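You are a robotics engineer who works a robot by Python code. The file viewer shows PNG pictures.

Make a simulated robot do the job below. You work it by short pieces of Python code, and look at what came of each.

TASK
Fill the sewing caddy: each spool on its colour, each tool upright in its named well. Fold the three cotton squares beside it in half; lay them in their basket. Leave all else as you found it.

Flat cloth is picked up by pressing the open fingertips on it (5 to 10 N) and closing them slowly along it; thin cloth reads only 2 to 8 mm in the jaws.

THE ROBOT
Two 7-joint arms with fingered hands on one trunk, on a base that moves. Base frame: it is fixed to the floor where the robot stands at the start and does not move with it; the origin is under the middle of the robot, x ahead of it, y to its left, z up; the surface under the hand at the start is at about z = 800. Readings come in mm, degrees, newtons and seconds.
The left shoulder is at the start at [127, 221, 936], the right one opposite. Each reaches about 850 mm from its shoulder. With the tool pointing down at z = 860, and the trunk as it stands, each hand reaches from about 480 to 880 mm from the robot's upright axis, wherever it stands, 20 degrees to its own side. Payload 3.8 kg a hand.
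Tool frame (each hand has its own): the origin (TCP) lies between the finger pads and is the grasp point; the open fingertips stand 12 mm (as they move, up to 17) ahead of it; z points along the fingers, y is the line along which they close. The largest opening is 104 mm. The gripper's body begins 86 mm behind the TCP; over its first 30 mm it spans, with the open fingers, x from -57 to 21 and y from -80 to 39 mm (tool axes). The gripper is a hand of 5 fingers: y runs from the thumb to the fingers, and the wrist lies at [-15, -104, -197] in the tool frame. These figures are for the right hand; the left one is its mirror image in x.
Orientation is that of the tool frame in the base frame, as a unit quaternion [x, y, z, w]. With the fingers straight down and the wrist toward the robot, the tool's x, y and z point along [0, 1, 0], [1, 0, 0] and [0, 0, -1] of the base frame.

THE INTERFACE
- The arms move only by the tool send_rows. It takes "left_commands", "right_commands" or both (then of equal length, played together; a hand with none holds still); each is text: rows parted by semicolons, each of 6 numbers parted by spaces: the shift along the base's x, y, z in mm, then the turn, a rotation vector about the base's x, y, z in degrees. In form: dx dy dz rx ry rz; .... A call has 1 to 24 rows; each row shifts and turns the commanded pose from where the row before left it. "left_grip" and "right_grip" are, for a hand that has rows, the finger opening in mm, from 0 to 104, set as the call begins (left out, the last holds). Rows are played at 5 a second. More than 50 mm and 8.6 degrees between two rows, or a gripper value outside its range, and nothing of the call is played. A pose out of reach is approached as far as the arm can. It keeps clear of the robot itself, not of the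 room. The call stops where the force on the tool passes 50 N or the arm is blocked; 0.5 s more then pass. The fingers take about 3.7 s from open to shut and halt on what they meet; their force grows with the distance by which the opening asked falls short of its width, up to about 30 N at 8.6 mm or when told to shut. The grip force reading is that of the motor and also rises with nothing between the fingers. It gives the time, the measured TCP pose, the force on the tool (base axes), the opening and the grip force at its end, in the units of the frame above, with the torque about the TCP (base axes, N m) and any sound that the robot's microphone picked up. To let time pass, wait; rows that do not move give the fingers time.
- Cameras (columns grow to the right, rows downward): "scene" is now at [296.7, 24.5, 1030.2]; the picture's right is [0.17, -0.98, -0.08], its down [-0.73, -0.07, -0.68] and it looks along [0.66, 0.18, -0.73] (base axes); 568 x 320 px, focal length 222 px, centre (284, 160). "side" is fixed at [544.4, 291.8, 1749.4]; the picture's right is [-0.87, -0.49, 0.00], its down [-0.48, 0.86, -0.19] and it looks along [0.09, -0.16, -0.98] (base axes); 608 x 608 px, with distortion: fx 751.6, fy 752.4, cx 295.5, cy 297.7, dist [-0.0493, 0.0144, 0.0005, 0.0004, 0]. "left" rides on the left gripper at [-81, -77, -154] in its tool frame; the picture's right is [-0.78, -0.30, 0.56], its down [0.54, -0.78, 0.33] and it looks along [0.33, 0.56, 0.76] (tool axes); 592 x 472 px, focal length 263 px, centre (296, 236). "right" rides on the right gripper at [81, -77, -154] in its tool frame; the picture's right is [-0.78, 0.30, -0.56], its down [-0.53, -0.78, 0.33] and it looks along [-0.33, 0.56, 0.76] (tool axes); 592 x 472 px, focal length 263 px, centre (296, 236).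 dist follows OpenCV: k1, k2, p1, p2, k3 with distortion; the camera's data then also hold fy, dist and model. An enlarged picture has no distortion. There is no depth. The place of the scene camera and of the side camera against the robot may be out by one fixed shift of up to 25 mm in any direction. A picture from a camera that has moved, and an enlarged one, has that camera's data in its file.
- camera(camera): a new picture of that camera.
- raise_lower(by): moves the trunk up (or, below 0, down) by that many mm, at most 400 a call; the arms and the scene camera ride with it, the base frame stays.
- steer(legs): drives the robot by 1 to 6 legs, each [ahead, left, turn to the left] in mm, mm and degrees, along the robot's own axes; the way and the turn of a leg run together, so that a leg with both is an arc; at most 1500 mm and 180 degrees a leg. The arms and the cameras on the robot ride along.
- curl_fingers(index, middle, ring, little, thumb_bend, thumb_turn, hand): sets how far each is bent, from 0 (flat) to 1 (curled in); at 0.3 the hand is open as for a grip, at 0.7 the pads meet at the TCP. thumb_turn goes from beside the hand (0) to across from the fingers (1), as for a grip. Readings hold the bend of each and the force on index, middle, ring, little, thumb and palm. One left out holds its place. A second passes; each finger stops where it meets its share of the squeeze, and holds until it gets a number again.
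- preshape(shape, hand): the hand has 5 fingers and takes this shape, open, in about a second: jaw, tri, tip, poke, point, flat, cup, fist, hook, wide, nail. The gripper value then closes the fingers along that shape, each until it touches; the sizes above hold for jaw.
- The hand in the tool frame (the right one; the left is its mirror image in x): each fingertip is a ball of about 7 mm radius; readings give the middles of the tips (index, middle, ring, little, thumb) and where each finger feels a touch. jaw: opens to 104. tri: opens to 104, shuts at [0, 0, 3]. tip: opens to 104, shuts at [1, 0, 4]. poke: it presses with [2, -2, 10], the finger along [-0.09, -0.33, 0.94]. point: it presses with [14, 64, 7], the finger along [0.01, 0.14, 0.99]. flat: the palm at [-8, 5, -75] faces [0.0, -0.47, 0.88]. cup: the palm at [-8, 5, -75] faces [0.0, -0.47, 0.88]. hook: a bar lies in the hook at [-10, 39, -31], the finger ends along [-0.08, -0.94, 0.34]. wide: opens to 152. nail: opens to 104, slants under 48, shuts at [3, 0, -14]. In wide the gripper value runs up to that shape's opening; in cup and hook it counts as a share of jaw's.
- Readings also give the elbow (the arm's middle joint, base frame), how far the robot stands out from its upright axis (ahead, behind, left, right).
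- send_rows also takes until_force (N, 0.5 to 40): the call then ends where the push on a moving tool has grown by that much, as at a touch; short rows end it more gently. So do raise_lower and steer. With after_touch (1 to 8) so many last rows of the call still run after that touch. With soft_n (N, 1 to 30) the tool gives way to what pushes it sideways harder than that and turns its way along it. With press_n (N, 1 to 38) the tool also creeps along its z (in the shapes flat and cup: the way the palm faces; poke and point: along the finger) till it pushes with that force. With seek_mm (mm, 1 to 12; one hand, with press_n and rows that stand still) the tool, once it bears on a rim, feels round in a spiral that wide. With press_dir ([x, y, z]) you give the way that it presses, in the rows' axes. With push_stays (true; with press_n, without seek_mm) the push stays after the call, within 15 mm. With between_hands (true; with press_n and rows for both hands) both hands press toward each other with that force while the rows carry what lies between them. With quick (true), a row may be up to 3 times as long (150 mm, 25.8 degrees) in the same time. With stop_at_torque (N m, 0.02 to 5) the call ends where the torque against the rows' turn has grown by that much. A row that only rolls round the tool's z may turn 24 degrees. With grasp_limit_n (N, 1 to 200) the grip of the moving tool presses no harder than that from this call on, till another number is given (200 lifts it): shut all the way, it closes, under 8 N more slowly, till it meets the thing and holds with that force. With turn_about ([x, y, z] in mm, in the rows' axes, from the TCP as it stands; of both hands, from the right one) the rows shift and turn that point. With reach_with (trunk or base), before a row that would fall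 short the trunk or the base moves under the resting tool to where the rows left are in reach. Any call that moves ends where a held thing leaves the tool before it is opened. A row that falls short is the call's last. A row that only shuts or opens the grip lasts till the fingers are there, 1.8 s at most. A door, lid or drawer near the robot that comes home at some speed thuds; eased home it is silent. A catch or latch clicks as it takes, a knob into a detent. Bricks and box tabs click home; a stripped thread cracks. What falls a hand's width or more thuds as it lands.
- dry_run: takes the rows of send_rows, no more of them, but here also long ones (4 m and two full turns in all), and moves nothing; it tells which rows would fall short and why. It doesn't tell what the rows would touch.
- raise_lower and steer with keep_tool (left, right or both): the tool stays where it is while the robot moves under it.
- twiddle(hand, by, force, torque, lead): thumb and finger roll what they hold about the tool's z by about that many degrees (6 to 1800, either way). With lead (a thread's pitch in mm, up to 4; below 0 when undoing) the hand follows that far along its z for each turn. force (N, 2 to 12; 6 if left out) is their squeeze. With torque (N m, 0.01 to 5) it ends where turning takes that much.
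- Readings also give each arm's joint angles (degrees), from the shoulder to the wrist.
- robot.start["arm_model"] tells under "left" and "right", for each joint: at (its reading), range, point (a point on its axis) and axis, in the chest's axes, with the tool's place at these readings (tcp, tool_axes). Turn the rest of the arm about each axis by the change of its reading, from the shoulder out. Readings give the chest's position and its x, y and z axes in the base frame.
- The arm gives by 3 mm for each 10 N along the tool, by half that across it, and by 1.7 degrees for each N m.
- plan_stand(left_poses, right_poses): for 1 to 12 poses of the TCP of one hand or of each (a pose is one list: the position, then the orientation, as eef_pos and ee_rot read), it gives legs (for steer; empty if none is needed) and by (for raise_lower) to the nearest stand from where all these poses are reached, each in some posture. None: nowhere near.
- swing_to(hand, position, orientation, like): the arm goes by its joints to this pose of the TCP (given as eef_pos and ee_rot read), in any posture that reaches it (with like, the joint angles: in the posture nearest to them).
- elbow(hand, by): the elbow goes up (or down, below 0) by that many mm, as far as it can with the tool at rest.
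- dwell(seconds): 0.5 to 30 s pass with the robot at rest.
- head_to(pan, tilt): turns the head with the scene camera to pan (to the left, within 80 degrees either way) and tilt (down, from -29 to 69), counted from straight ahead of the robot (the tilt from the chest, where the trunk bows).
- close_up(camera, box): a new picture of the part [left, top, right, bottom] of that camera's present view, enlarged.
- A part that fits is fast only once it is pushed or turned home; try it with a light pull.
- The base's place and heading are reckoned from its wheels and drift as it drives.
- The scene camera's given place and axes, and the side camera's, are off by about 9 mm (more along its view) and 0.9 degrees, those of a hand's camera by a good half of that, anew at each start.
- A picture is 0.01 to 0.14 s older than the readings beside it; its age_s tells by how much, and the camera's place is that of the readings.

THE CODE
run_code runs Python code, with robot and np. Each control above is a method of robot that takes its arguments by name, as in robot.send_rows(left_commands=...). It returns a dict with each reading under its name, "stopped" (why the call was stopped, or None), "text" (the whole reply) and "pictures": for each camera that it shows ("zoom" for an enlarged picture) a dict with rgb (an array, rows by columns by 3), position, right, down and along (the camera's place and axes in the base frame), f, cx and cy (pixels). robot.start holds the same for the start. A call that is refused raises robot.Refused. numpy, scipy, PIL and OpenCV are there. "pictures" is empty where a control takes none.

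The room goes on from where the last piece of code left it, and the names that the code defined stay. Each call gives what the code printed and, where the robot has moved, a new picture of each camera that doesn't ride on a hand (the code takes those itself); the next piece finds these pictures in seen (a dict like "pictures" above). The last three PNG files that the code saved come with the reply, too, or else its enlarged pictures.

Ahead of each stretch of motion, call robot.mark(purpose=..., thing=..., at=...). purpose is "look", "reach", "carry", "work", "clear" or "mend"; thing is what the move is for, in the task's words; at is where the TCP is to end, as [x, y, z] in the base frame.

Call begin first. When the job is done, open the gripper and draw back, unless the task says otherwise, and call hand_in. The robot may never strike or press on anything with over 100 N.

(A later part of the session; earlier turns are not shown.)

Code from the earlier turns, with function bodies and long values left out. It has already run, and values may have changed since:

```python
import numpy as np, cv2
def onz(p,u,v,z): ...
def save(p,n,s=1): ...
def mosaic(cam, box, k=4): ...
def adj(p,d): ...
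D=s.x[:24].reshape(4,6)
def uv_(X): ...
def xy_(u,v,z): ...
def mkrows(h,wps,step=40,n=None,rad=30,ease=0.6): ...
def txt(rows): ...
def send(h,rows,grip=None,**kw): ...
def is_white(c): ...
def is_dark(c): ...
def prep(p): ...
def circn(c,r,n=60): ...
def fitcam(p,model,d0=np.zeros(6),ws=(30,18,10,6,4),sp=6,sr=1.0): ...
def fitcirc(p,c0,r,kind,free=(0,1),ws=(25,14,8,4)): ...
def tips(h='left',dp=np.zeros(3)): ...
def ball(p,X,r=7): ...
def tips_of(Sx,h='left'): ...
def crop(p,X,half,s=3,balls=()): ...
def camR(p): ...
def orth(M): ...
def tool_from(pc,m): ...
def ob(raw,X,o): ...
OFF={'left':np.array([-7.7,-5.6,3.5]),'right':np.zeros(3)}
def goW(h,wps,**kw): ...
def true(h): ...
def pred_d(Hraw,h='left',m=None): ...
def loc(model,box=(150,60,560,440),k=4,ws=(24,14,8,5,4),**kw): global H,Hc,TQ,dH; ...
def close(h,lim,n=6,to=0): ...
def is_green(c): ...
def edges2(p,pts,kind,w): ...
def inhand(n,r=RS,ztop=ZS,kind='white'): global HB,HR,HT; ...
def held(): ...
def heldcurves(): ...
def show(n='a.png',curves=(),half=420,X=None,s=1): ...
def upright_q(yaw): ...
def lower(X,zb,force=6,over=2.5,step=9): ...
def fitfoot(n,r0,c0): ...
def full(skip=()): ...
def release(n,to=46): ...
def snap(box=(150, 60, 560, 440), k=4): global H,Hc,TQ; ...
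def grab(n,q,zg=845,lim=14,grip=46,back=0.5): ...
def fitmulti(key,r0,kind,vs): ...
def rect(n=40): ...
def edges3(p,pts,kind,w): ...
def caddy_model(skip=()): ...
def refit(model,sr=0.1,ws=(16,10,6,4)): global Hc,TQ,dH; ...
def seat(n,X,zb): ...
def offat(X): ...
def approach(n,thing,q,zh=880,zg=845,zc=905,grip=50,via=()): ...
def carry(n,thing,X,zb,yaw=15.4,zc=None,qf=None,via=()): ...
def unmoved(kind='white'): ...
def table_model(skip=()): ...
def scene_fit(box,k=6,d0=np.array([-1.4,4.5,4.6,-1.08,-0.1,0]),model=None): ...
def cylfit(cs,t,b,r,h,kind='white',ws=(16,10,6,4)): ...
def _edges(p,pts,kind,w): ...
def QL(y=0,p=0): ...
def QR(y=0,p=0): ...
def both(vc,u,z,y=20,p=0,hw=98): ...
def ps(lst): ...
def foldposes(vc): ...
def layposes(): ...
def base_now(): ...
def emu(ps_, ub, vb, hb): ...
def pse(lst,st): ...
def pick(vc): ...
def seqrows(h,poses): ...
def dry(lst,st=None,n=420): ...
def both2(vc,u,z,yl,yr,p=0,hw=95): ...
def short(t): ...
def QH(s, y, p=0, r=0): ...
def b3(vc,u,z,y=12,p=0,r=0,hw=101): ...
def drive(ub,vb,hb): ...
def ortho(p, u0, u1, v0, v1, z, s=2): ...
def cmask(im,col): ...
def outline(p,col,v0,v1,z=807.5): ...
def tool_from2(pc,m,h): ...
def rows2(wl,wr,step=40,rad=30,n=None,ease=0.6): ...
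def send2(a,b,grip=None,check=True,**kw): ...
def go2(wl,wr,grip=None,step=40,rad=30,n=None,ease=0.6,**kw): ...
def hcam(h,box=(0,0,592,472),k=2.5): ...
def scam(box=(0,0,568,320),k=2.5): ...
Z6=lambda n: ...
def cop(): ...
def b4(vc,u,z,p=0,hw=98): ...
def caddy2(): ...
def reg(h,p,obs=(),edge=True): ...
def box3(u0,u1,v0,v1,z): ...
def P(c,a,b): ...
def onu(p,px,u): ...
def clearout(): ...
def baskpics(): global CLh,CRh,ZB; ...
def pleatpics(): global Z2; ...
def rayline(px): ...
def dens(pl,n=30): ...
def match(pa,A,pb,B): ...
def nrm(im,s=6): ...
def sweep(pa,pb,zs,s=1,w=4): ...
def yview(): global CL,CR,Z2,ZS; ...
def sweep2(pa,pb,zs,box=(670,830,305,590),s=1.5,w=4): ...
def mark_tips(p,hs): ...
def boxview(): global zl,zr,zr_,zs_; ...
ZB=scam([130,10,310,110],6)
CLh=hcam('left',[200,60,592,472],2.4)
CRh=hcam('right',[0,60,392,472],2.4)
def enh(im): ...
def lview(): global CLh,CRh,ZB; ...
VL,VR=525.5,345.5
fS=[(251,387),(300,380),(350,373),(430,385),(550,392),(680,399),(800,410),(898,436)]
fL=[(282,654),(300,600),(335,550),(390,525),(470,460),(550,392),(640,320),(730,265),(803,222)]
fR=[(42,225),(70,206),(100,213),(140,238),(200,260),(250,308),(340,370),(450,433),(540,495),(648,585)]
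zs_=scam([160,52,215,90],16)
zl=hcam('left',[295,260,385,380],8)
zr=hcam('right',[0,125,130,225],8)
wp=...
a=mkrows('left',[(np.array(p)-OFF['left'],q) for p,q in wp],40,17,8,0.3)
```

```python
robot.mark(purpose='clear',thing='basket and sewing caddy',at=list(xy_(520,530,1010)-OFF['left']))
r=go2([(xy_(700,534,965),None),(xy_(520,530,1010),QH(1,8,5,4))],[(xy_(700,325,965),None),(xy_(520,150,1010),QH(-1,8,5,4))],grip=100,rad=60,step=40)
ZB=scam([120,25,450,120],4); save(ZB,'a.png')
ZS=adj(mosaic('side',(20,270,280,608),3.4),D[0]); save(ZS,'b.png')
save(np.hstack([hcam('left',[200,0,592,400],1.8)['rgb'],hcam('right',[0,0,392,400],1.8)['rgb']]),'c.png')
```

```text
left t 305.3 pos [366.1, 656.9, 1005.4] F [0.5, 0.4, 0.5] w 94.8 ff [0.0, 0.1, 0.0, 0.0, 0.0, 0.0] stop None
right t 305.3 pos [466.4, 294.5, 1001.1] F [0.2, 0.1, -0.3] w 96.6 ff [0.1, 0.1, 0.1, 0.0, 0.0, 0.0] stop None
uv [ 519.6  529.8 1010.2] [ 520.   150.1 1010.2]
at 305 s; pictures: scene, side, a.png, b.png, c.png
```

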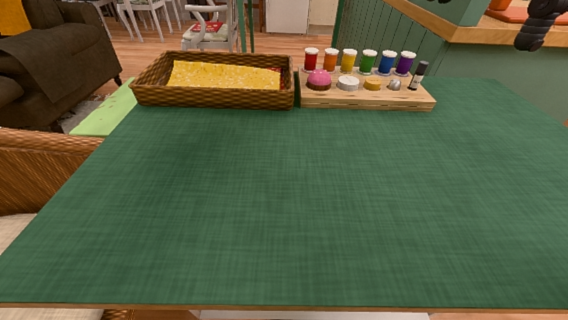

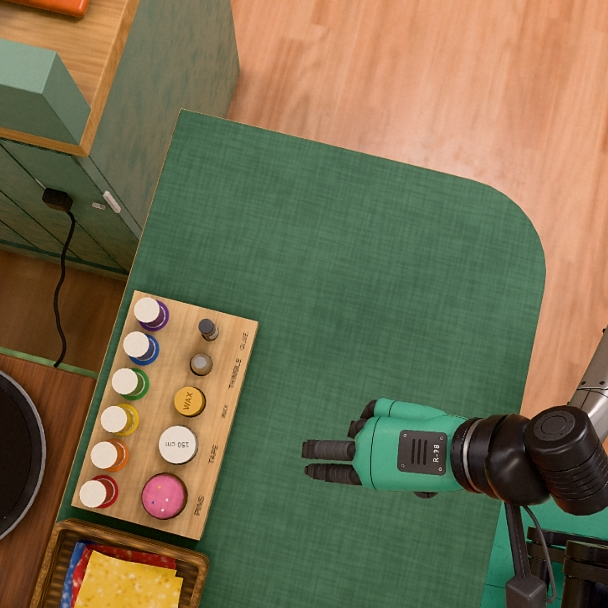

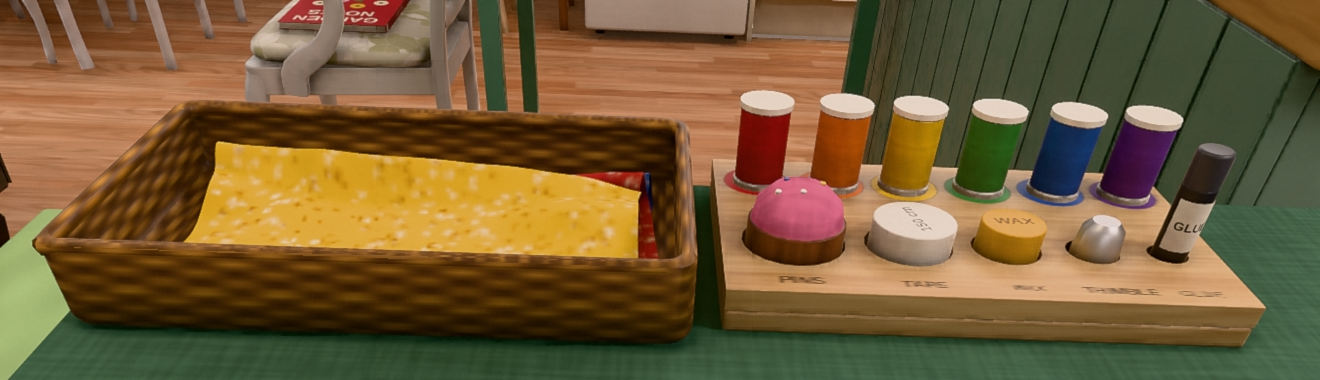

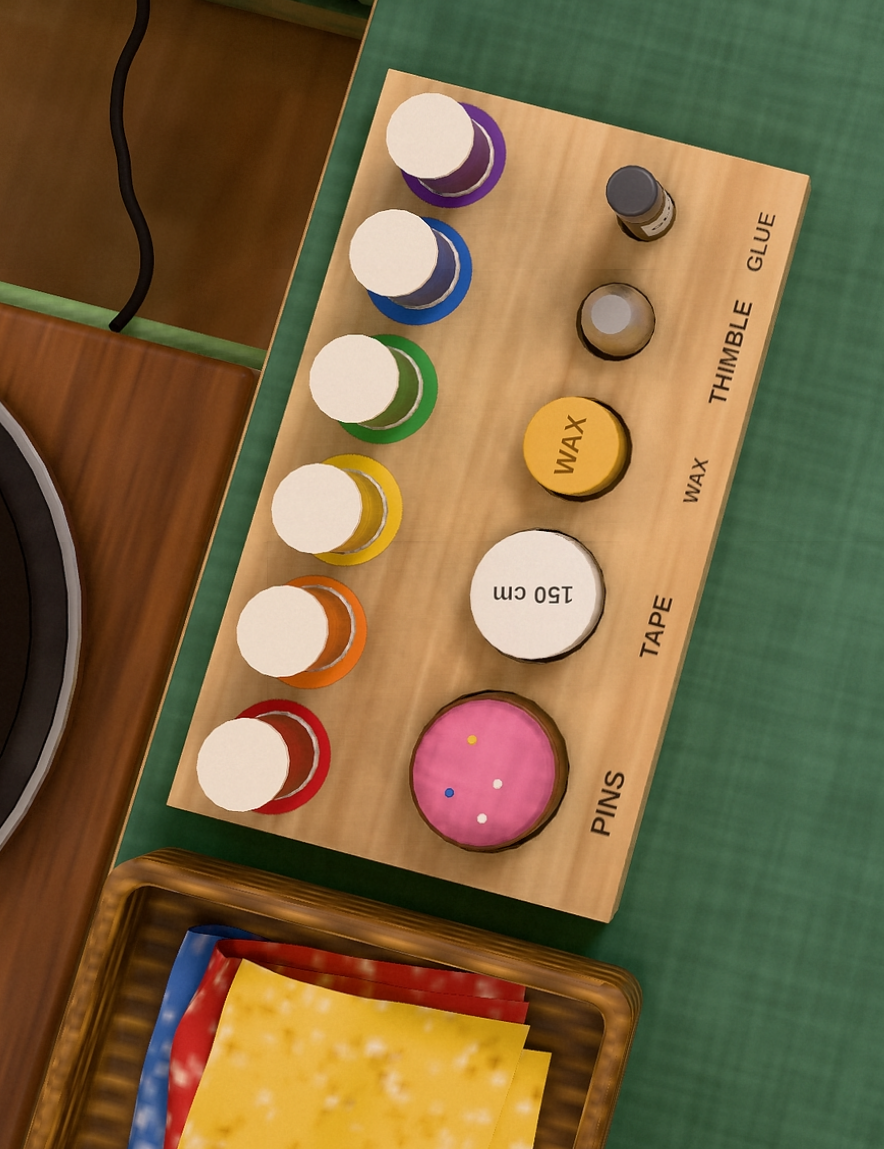

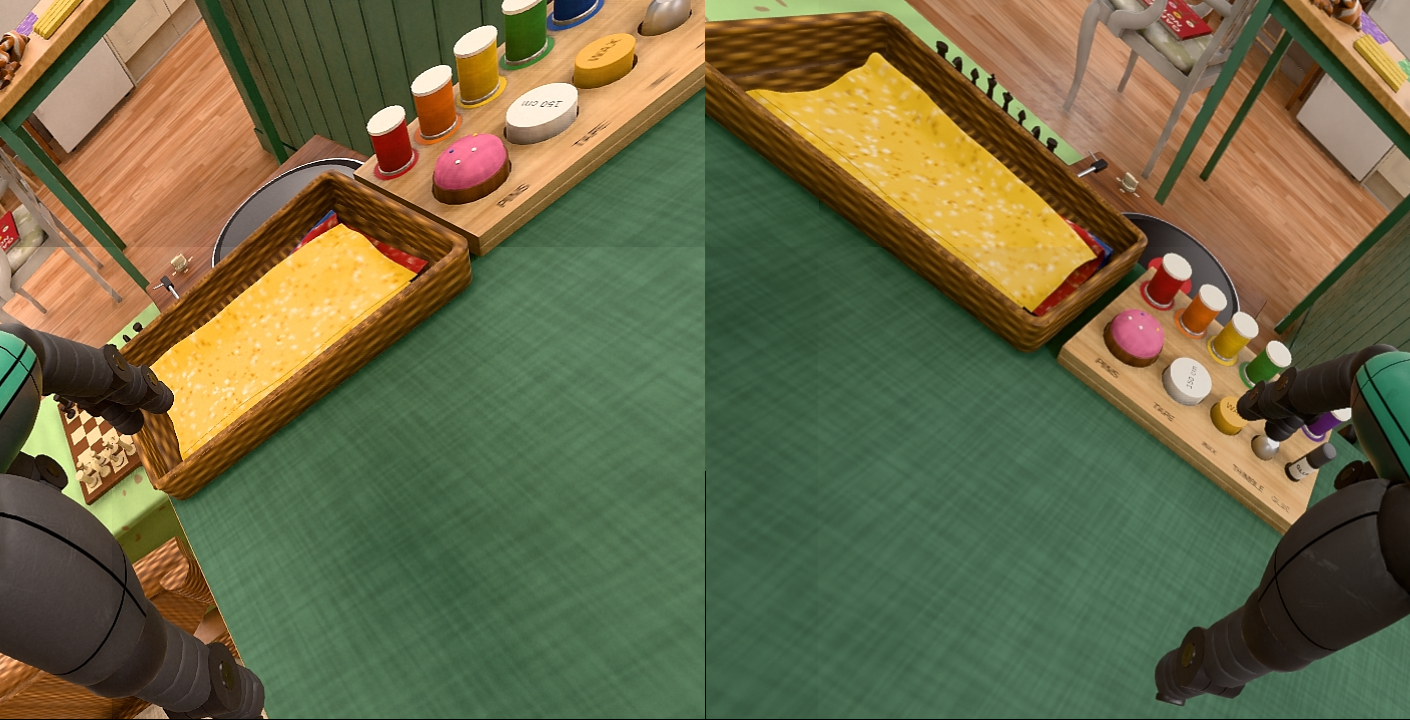

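```python
p1=robot.camera(camera='side')['pictures']['side']['rgb']; p0=robot.start['pictures']['side']['rgb']
save(np.hstack([p0,p1,(p0//2+p1//2)]),'a.png')
```

```text
at 305 s; pictures: a.png
```

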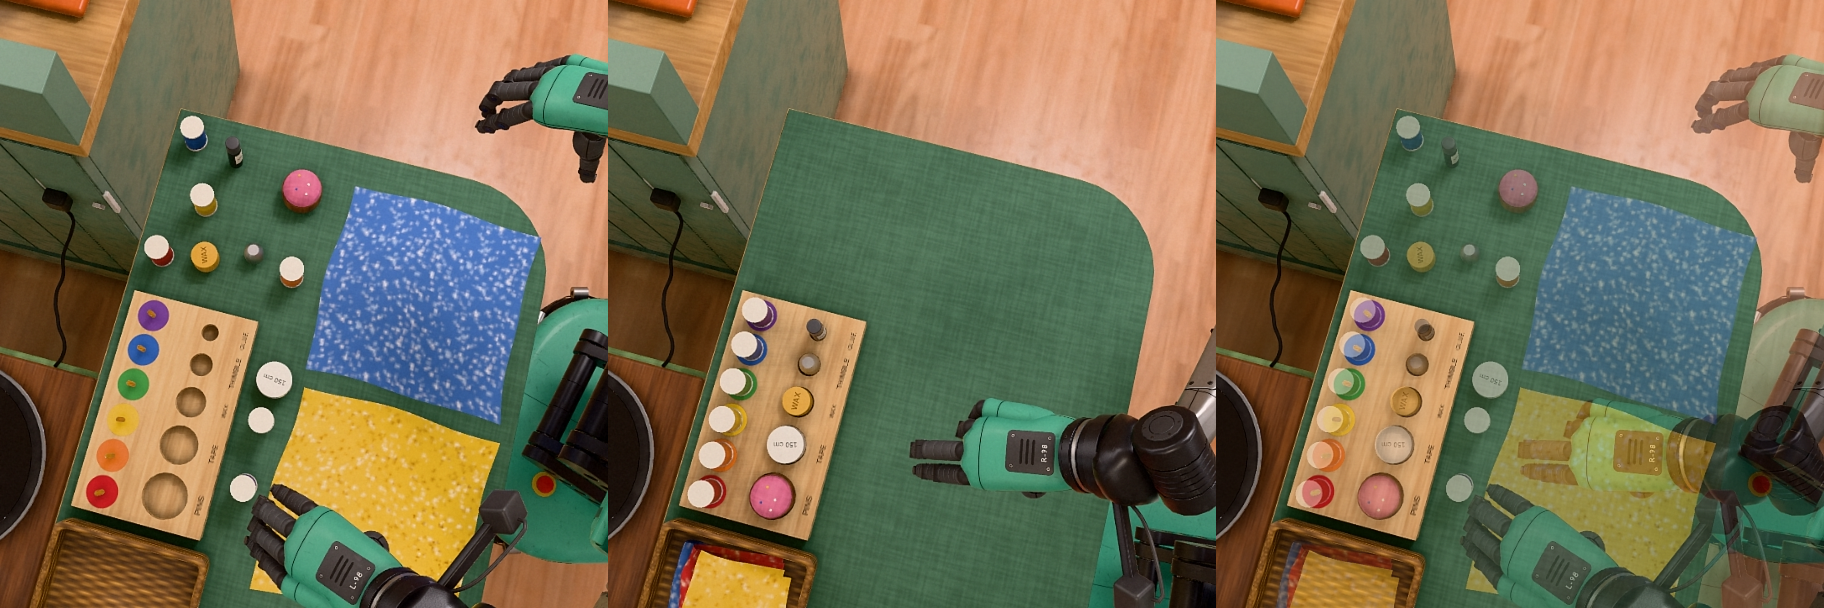

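Request:
hand_in()

```text
Handed in.
```

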